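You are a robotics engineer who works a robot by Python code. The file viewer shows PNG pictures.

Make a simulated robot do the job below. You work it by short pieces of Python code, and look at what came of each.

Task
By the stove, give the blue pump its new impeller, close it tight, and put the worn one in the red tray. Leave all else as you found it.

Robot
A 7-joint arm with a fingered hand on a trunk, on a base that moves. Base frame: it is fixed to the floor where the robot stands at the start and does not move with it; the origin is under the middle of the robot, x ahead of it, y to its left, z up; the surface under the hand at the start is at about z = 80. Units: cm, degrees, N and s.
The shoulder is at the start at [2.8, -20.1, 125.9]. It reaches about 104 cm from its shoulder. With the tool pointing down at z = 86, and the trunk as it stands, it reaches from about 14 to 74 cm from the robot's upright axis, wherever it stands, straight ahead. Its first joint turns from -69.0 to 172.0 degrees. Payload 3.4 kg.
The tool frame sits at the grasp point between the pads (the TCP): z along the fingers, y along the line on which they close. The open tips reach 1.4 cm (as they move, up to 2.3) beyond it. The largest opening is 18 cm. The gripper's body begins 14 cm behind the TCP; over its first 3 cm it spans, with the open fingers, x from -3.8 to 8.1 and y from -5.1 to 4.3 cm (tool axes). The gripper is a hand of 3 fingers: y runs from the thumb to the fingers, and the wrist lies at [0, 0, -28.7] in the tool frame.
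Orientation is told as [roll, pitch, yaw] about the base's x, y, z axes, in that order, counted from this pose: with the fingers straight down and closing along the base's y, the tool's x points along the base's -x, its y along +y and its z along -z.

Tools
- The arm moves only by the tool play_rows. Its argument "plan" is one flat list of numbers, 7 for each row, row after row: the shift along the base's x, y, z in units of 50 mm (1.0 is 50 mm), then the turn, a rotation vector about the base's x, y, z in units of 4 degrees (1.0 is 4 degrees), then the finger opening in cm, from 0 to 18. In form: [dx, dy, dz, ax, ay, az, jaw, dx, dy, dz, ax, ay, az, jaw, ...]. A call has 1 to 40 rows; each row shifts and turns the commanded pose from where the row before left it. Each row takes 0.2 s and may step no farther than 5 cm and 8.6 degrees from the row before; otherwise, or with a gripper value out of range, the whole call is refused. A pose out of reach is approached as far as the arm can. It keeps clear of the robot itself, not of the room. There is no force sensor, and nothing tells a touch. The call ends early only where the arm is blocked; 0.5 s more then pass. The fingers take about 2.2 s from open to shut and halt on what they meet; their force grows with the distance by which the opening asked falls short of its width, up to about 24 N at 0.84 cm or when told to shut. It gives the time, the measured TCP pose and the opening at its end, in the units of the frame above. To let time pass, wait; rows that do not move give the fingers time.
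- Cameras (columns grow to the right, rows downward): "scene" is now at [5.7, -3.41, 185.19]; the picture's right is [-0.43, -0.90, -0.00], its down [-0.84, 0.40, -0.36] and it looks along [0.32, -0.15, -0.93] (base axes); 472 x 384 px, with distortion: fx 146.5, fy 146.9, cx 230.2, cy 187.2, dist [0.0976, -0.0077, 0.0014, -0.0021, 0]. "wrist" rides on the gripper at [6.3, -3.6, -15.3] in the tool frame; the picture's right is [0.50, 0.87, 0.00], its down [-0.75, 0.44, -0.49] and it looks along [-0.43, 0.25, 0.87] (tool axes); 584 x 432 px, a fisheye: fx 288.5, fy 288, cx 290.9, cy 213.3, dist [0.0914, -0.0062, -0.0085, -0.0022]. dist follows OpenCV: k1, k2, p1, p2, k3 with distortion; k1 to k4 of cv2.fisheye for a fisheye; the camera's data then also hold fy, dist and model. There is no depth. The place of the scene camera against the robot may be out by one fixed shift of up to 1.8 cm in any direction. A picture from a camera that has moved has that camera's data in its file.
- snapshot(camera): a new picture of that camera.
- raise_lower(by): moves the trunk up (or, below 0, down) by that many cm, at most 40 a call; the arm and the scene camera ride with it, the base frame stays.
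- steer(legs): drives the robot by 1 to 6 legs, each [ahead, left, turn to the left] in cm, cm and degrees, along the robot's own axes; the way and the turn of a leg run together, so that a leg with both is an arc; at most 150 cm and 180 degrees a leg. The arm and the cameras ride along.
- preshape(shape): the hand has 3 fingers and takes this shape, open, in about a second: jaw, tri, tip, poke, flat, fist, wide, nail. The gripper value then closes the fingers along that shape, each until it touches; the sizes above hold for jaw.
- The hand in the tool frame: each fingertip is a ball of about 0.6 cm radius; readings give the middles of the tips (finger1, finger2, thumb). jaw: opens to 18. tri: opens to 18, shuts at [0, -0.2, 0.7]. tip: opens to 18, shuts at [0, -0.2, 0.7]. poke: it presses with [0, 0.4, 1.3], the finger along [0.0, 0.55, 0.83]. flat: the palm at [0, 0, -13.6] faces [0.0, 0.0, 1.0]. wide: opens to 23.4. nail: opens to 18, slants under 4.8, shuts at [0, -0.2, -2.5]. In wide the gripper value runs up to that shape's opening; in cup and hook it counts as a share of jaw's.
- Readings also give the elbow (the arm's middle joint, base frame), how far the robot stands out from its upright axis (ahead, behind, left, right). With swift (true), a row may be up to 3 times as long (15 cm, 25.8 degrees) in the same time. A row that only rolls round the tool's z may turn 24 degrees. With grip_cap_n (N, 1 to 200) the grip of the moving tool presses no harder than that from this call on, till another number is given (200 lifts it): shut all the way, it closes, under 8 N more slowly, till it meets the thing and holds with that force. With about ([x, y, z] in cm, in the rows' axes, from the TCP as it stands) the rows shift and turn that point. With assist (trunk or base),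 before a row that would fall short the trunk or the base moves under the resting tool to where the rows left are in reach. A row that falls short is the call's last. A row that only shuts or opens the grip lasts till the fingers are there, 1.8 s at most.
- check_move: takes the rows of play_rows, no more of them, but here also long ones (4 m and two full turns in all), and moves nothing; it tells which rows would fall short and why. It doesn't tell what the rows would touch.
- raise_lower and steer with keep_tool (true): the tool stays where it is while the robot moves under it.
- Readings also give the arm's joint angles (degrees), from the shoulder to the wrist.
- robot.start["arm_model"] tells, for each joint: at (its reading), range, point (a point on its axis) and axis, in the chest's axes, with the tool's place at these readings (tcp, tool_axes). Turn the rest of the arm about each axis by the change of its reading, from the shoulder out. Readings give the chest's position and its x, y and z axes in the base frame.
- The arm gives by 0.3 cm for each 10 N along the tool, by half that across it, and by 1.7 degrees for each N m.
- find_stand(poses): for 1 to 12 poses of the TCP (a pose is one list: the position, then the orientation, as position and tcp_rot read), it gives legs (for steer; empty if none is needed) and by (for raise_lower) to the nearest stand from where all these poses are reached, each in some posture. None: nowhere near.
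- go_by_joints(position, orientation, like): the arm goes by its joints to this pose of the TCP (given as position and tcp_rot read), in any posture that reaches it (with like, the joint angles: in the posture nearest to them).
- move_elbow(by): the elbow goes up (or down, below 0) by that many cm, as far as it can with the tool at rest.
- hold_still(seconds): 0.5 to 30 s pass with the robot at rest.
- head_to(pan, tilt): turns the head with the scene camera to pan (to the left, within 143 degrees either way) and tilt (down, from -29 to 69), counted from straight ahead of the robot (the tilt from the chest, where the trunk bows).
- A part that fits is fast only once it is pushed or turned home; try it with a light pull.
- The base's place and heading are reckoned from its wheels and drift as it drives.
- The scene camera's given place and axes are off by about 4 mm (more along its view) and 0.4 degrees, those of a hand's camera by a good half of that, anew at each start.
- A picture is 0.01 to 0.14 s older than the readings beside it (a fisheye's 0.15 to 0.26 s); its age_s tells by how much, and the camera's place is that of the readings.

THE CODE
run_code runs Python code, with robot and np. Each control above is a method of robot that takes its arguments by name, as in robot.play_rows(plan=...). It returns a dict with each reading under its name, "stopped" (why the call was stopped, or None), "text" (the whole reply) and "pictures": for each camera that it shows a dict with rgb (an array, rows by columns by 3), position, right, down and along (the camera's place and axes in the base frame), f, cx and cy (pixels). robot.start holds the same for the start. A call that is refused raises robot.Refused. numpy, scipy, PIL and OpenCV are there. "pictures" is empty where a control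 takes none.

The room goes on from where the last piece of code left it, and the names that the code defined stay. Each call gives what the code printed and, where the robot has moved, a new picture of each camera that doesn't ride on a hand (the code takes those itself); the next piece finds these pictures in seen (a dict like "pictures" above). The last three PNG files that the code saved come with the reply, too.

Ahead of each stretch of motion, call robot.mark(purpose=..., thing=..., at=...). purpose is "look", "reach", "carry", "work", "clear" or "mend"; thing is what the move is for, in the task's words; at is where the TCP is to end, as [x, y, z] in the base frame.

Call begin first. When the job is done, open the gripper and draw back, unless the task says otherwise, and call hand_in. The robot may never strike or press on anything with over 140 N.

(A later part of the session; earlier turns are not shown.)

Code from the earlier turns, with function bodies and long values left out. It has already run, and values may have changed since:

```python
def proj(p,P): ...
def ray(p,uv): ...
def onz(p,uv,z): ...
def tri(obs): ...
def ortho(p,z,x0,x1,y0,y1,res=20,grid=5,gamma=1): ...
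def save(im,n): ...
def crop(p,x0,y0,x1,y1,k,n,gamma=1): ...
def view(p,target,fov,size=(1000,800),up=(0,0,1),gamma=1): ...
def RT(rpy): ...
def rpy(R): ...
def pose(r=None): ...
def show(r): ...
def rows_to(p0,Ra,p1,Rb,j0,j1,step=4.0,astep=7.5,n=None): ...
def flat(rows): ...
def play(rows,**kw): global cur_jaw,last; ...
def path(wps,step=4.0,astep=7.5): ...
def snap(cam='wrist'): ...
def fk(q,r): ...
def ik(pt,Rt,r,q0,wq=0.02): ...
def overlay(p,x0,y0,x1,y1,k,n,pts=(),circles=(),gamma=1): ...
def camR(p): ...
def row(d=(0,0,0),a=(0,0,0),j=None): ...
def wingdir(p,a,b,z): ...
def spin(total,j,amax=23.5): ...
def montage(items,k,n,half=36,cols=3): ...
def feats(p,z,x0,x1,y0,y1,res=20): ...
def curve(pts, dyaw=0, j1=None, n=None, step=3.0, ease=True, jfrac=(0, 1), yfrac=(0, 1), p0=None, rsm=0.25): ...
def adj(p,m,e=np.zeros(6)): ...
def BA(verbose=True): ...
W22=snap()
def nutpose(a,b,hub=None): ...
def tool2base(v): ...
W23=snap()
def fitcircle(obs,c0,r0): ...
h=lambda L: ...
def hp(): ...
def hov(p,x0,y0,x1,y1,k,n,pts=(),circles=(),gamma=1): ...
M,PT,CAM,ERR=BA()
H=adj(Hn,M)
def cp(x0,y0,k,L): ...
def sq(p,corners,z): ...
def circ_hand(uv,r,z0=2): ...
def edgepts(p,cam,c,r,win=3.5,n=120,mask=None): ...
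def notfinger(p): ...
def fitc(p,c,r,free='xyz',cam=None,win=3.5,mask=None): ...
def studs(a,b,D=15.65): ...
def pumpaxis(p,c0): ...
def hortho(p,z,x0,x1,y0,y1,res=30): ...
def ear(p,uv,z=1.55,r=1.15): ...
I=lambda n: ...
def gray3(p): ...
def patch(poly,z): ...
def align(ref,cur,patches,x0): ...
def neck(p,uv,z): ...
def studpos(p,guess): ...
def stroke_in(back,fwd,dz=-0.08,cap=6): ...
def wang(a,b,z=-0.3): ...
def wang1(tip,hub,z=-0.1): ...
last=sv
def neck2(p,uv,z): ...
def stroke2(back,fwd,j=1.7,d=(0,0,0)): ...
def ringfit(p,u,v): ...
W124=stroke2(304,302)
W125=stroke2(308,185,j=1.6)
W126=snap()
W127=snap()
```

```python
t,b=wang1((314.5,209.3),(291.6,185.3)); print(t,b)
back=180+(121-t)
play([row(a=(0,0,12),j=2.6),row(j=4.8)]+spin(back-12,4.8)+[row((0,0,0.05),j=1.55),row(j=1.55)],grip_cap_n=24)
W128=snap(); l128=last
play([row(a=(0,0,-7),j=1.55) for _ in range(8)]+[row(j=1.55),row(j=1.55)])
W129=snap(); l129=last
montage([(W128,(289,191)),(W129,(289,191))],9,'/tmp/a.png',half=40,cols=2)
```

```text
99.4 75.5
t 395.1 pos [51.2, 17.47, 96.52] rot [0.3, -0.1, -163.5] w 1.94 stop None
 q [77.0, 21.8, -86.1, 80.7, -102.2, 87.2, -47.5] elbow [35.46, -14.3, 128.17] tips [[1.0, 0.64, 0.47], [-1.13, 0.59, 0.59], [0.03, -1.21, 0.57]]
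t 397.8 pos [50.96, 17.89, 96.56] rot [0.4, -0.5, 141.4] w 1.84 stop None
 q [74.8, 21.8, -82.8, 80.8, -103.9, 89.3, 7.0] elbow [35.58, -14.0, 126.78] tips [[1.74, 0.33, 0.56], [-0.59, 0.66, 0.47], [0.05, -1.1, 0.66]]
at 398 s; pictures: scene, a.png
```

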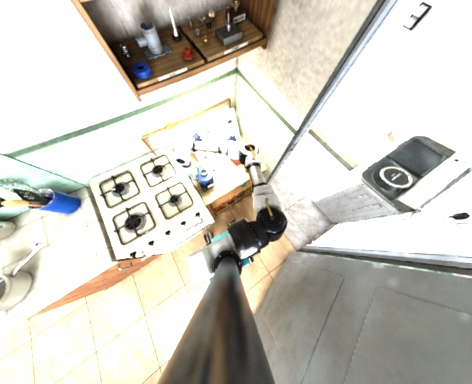

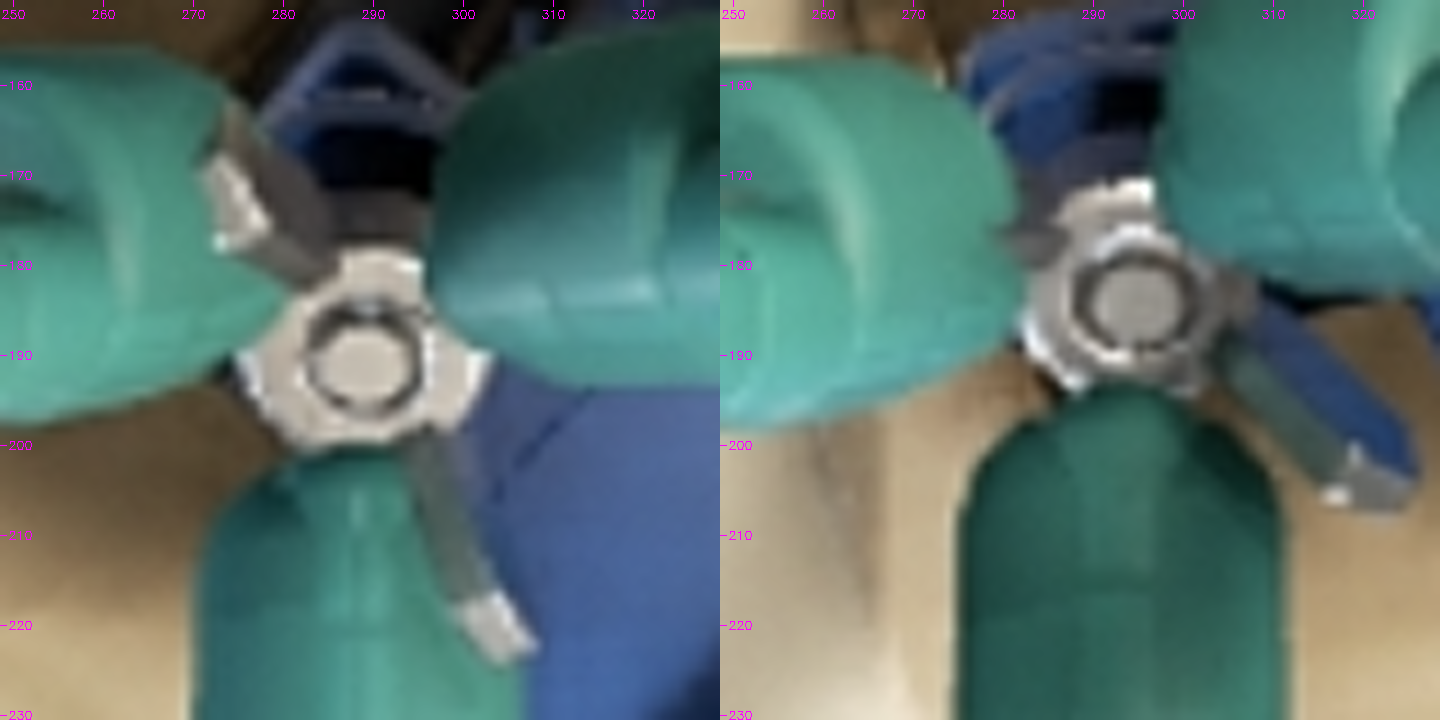

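```python
print(wang1((320.5,203.5),(294.8,183.5)))
play([row(a=(0,0,-5),j=1.55) for _ in range(2)]+[row(j=1.55),row(j=1.55)])
W130=snap(); l130=last
montage([(W129,(294,186)),(W130,(294,186))],9,'/tmp/a.png',half=40,cols=2)
```

```text
(np.float64(89.3), np.float64(52.1))
t 399.2 pos [51.05, 18.0, 96.44] rot [0.1, -0.5, 131.3] w 1.83 stop None
 q [74.3, 21.8, -82.1, 80.9, -104.5, 89.3, 17.0] elbow [35.1, -14.49, 126.39] tips [[1.81, 0.36, 0.61], [-0.76, 0.47, 0.57], [0.03, -0.96, 0.42]]
at 399 s; pictures: scene, a.png
```

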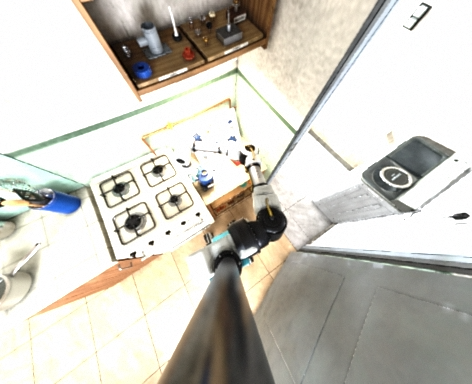

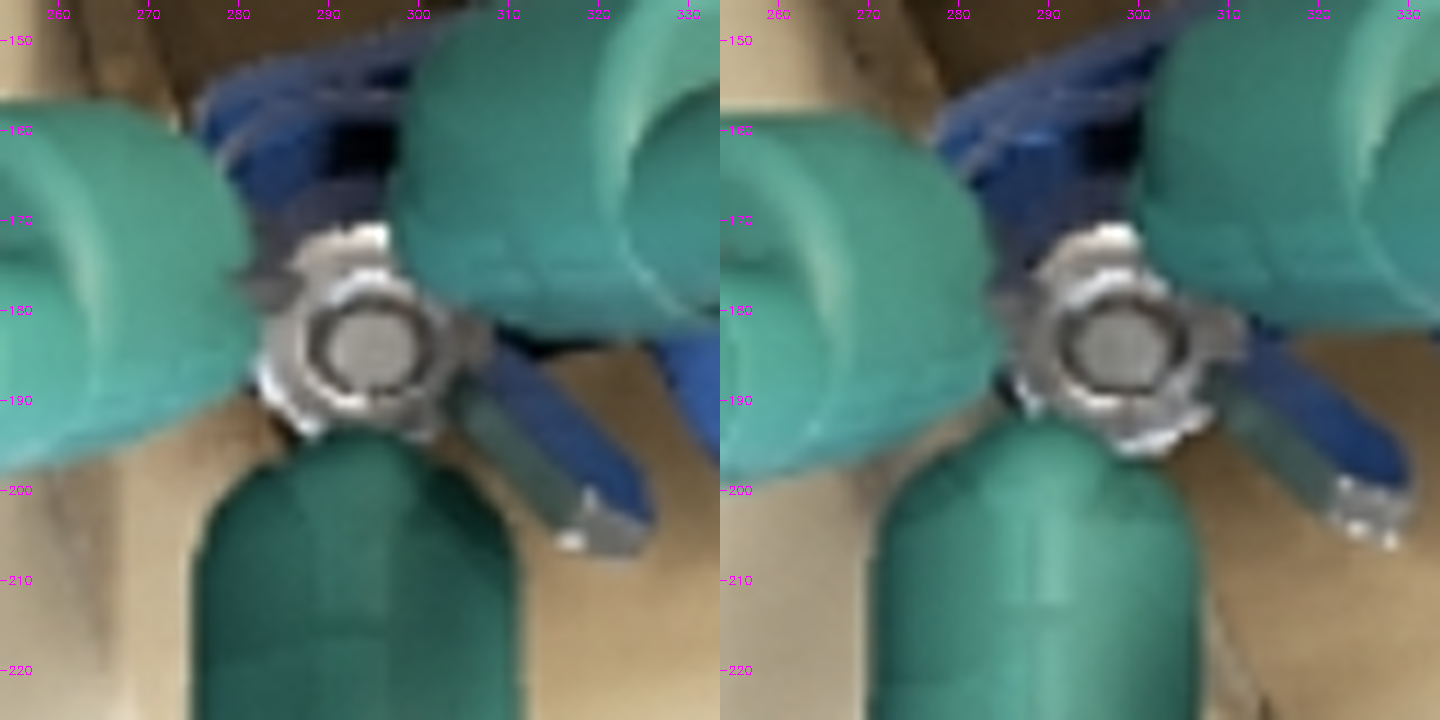

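```python
print(wang1((325.5,202),(298.2,183.6)), onz(H,[(294.8,183.5),(298.2,183.6)],0.85))
print(ringfit(W128,289,190.5))
```

```text
(np.float64(85.0), np.float64(46.3)) [[0.53992839 0.1391472  0.85      ]
 [0.63813256 0.32114148 0.85      ]]
[289.11 189.98 288.98 191.25   7.03   4.82 182.65 192.68  84.49   0.39]
at 399 s; pictures: none, as the robot has not moved
```

```python
def yawof(p):
    Rc=np.stack([p['right'],p['down'],p['along']],1); Rh=np.stack([H['right'],H['down'],H['along']],1)
    Rt=Rc@Rh.T; return np.degrees(np.arctan2(Rt[1,0]*-1,Rt[0,0]*-1)), p['position']-Rt@H['position']
L_=[]
for i in range(19,46):
    p=globals().get('W%d'%i)
    if p is None: continue
    y,t=yawof(p); print(i,round(y,1),t.round(2)); L_.append((p,(289,191)))
montage(L_[:12],4,'/tmp/a.png',half=45,cols=4)
montage(L_[12:24],4,'/tmp/b.png',half=45,cols=4)
```

```text
19 162.5 [63.62 -3.36 81.65]
20 162.4 [63.78 -3.45 81.46]
21 162.4 [63.81 -3.67 84.84]
22 -23.4 [51.34 17.73 98.53]
23 -23.3 [51.12 17.36 96.32]
24 6.4 [51.22 17.24 96.17]
25 -83.4 [51.08 17.33 96.35]
26 3.1 [51.36 17.37 96.41]
27 -46.6 [51.32 17.42 97.08]
28 173.4 [61.64 -9.92 82.18]
29 173.5 [61.66 -9.89 85.25]
30 101.6 [52.37  9.9  99.27]
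31 101.7 [52.18  9.83 96.39]
32 101.6 [ 51.96   9.83 101.08]
33 101.8 [ 47.12 -26.37  84.21]
34 101.6 [ 47.48 -26.42  83.15]
35 101.7 [ 47.57 -26.43  82.77]
36 101.7 [ 51.1    0.41 101.62]
37 101.7 [52.05  9.94 98.9 ]
38 101.8 [52.11  9.76 94.53]
39 101.8 [52.13  9.76 94.54]
40 101.7 [ 52.2    9.75 100.34]
41 101.7 [ 53.77 -11.71  84.01]
42 101.7 [ 53.69 -11.63  82.45]
43 101.7 [ 53.7  -11.63  82.48]
44 101.7 [52.32  9.83 97.59]
45 101.7 [52.2   9.71 94.33]
at 399 s; pictures: a.png, b.png
```

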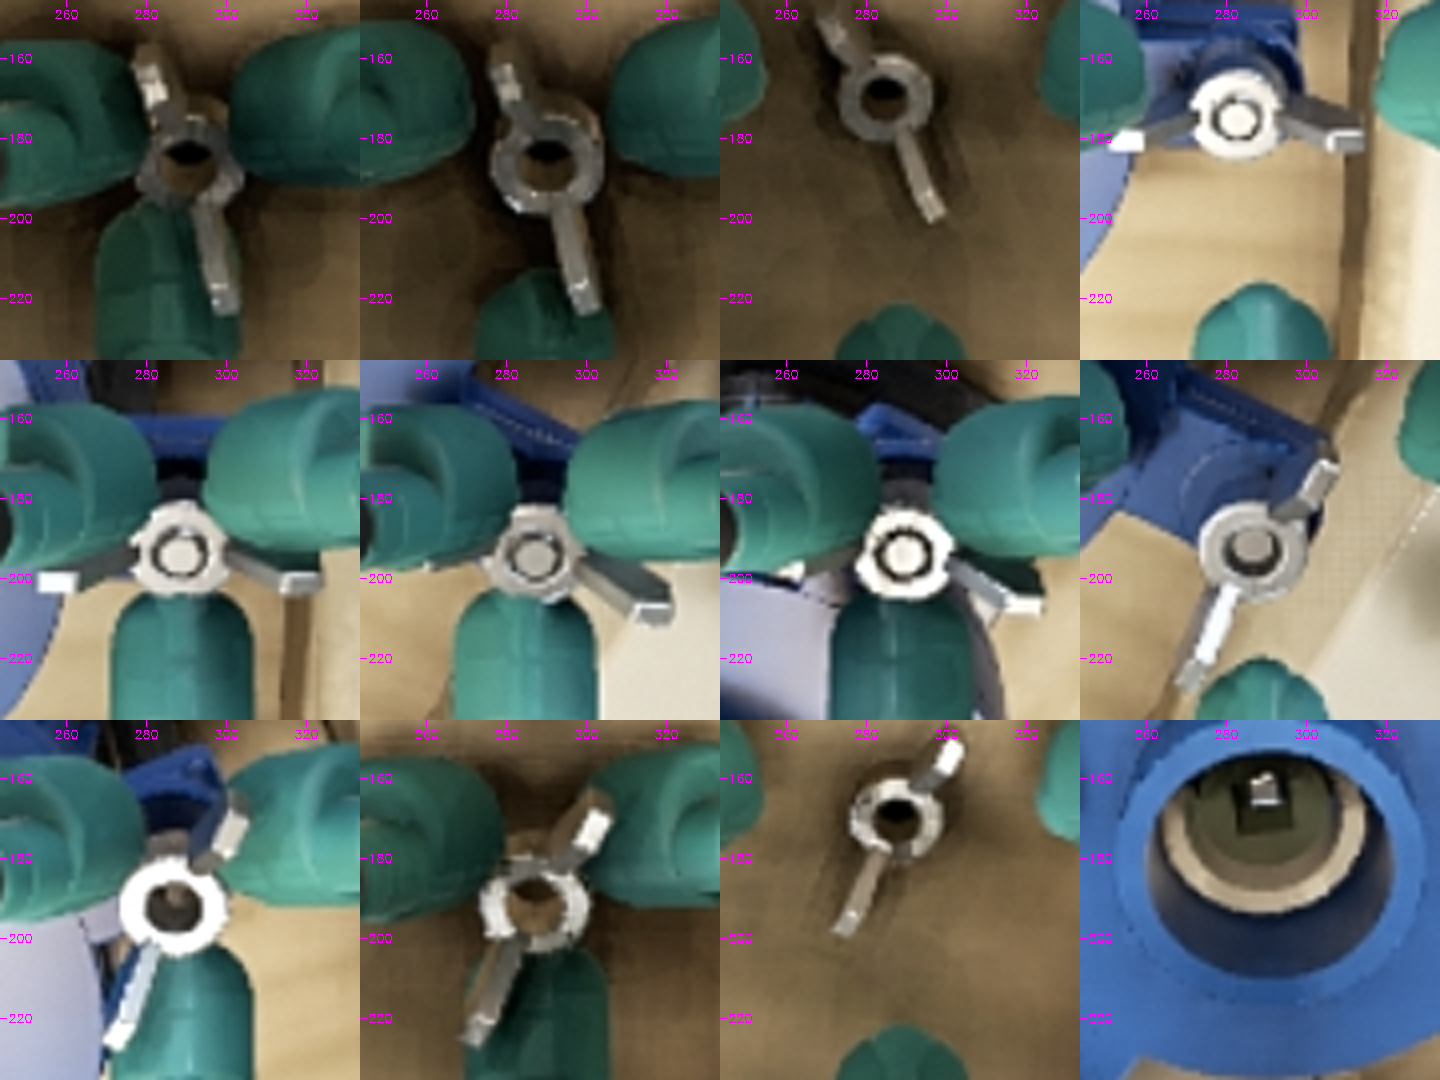

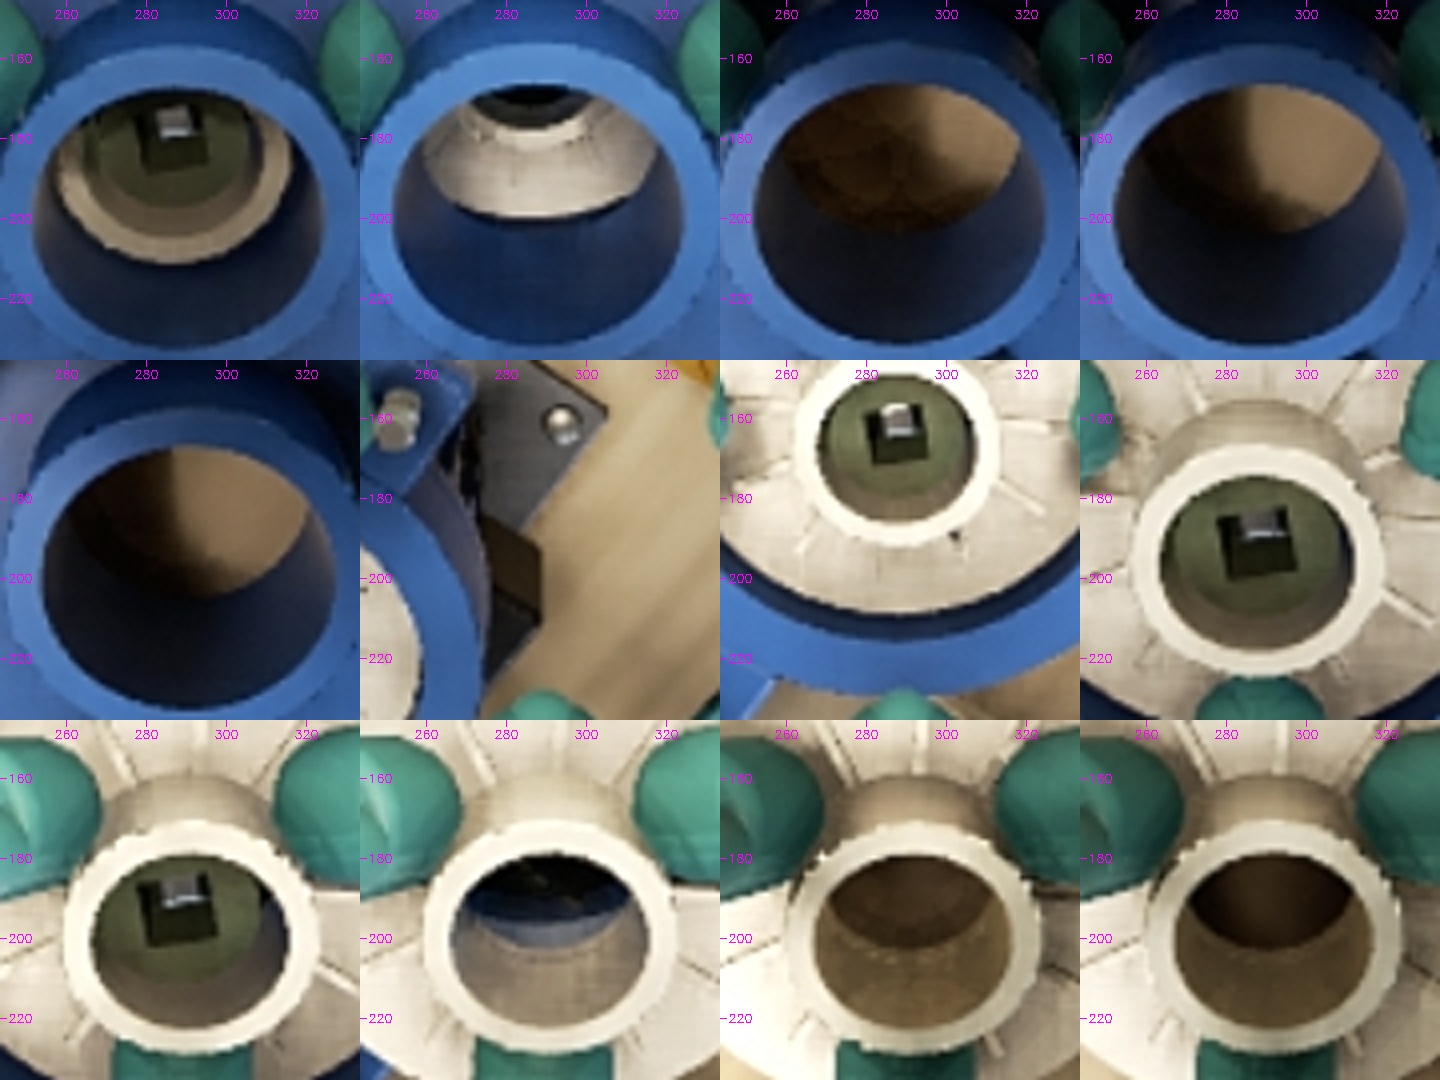

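```python
robot.mark(purpose="clear",thing="left wing nut of the pump",at=[46,12,112])
r1=[row(a=(0,0,10),j=1.55),row(a=(0,0,15),j=1.8),row(a=(0,0,8),j=3.0),row((0,0,0.5),j=4.4),row((0,0,1.2),j=4.8)]
cur_jaw=4.8
r2=curve([(51.2,17.5,105),(46,12,112)],dyaw=0,j1=9,p0=np.array([51.2,17.5,98.2]),step=3.0,jfrac=(0.25,1))
ck=robot.check_move(plan=flat(r1+r2))['text']; print(ck)
if ck.startswith('every'):
    play(r1+r2+[row(j=9)])
    W131=snap(); S_end=snap('scene')
    save(W131['rgb'],'/tmp/a.png')
    crop(W131,180,40,420,260,5,'/tmp/b.png')
    crop(S_end,160,110,290,220,8,'/tmp/c.png')
```

```text
every row is in reach
fingertips at the last pose, as now bent (base frame): [[47.8, 11.0, 111.5], [45.4, 11.6, 111.6], [46.5, 12.9, 111.6]]
t 402.3 pos [46.23, 11.87, 112.05] rot [0.1, 0.0, 163.3] w 8.91 stop None
 q [86.0, 32.1, -77.3, 97.1, -92.4, 101.0, -8.8] elbow [34.0, -20.69, 134.27] tips [[4.41, 2.54, 0.59], [-4.4, 2.51, 0.73], [-0.03, -5.1, 0.71]]
at 402 s; pictures: scene, a.png, b.png, c.png
```

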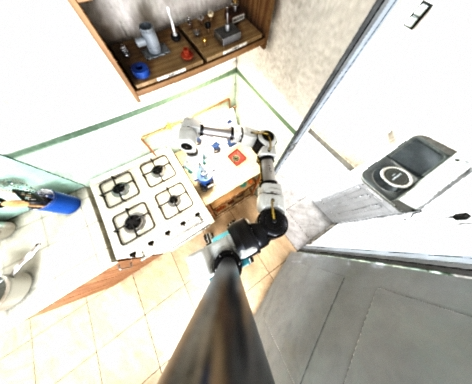

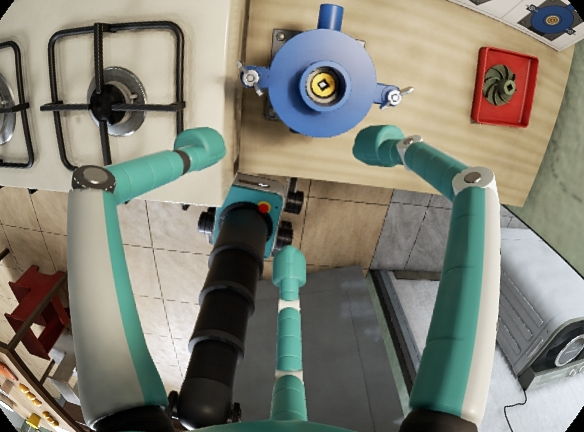

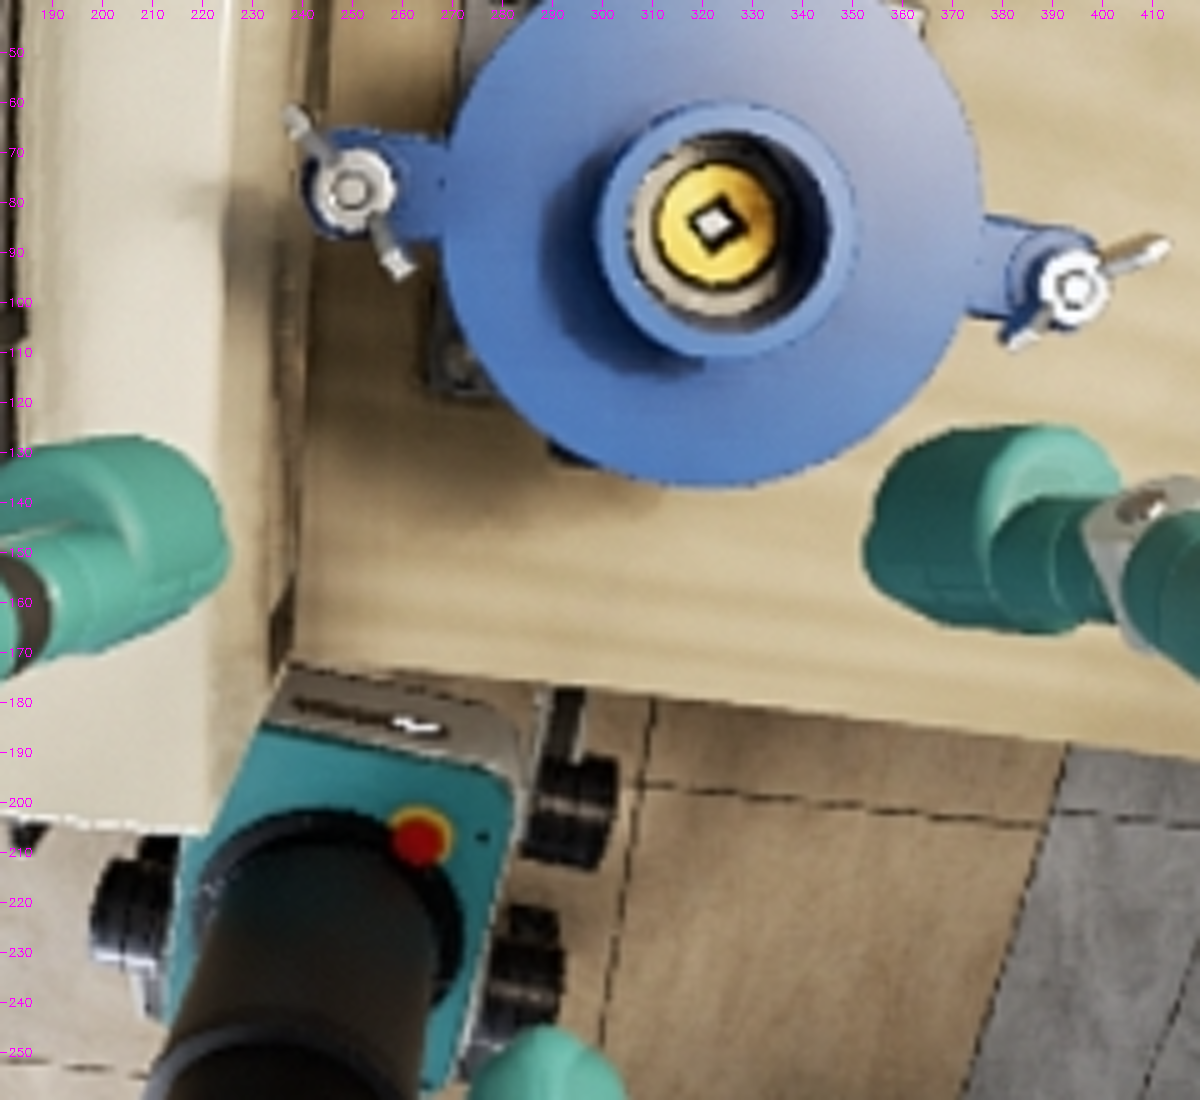

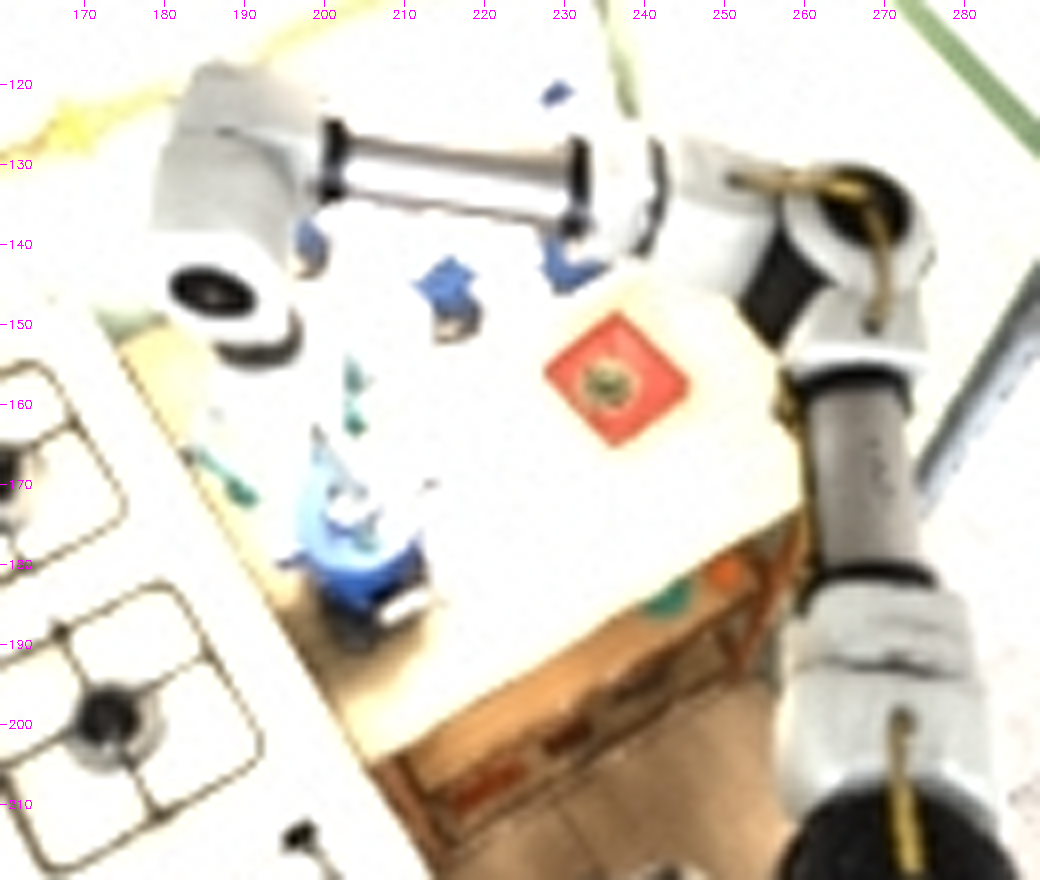

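```python
q=adj(W131,M)
for nm,a,b in (('left',(238.5,64.5),(259.5,92.5)),('right',(411,89),(382.5,108))):
    A_,B_=onz(q,[a,b],96.6); print(nm,((A_+B_)/2).round(2),round(np.degrees(np.arctan2(*(B_-A_)[[1,0]]))%180,1),round(np.linalg.norm(A_-B_),2))
# stud stand-out: at the start (W22, W23) and now (W128)
for nm,P_,uv in (('start 22',W22,(279,174.5)),('start 23',W23,(288.3,193.5)),('now',W128,(289,190.5))):
    x=ringfit(P_,*uv); print(nm,round(x[3]-x[1],2))
crop(W131,440,20,584,150,7,'/tmp/a.png')
S_start=robot.start['pictures']['scene']['rgb']; save(np.hstack([S_start,S_end['rgb']]),'/tmp/b.png')
```

```text
left [51.02 17.25 96.6 ] 48.3 3.56
right [52.94  1.8  96.6 ] 140.5 3.73
start 22 -69.26
start 23 0.6
now 1.27
at 402 s; pictures: a.png, b.png
```

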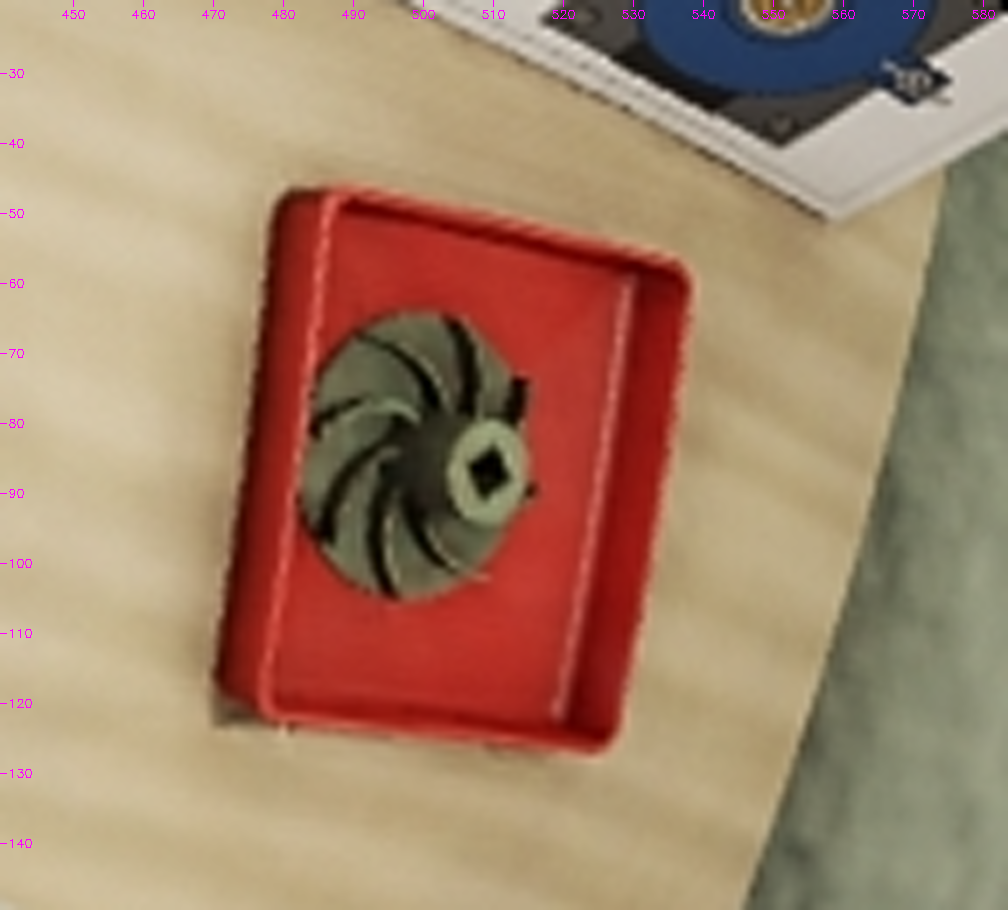

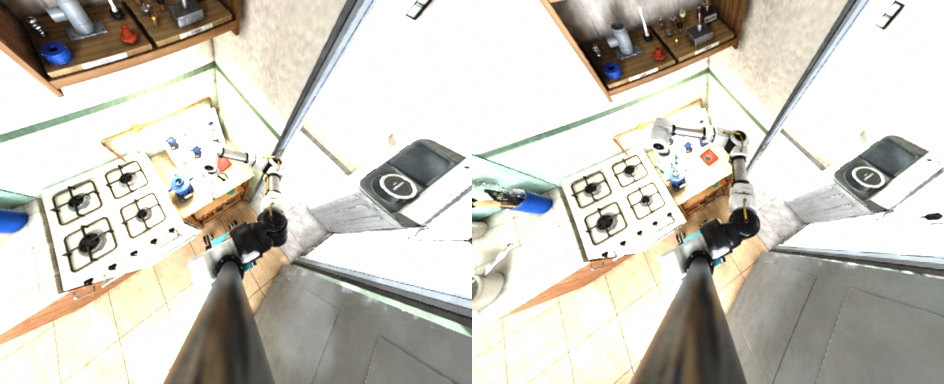

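Request:
hand_in()

```text
Handed in.
```

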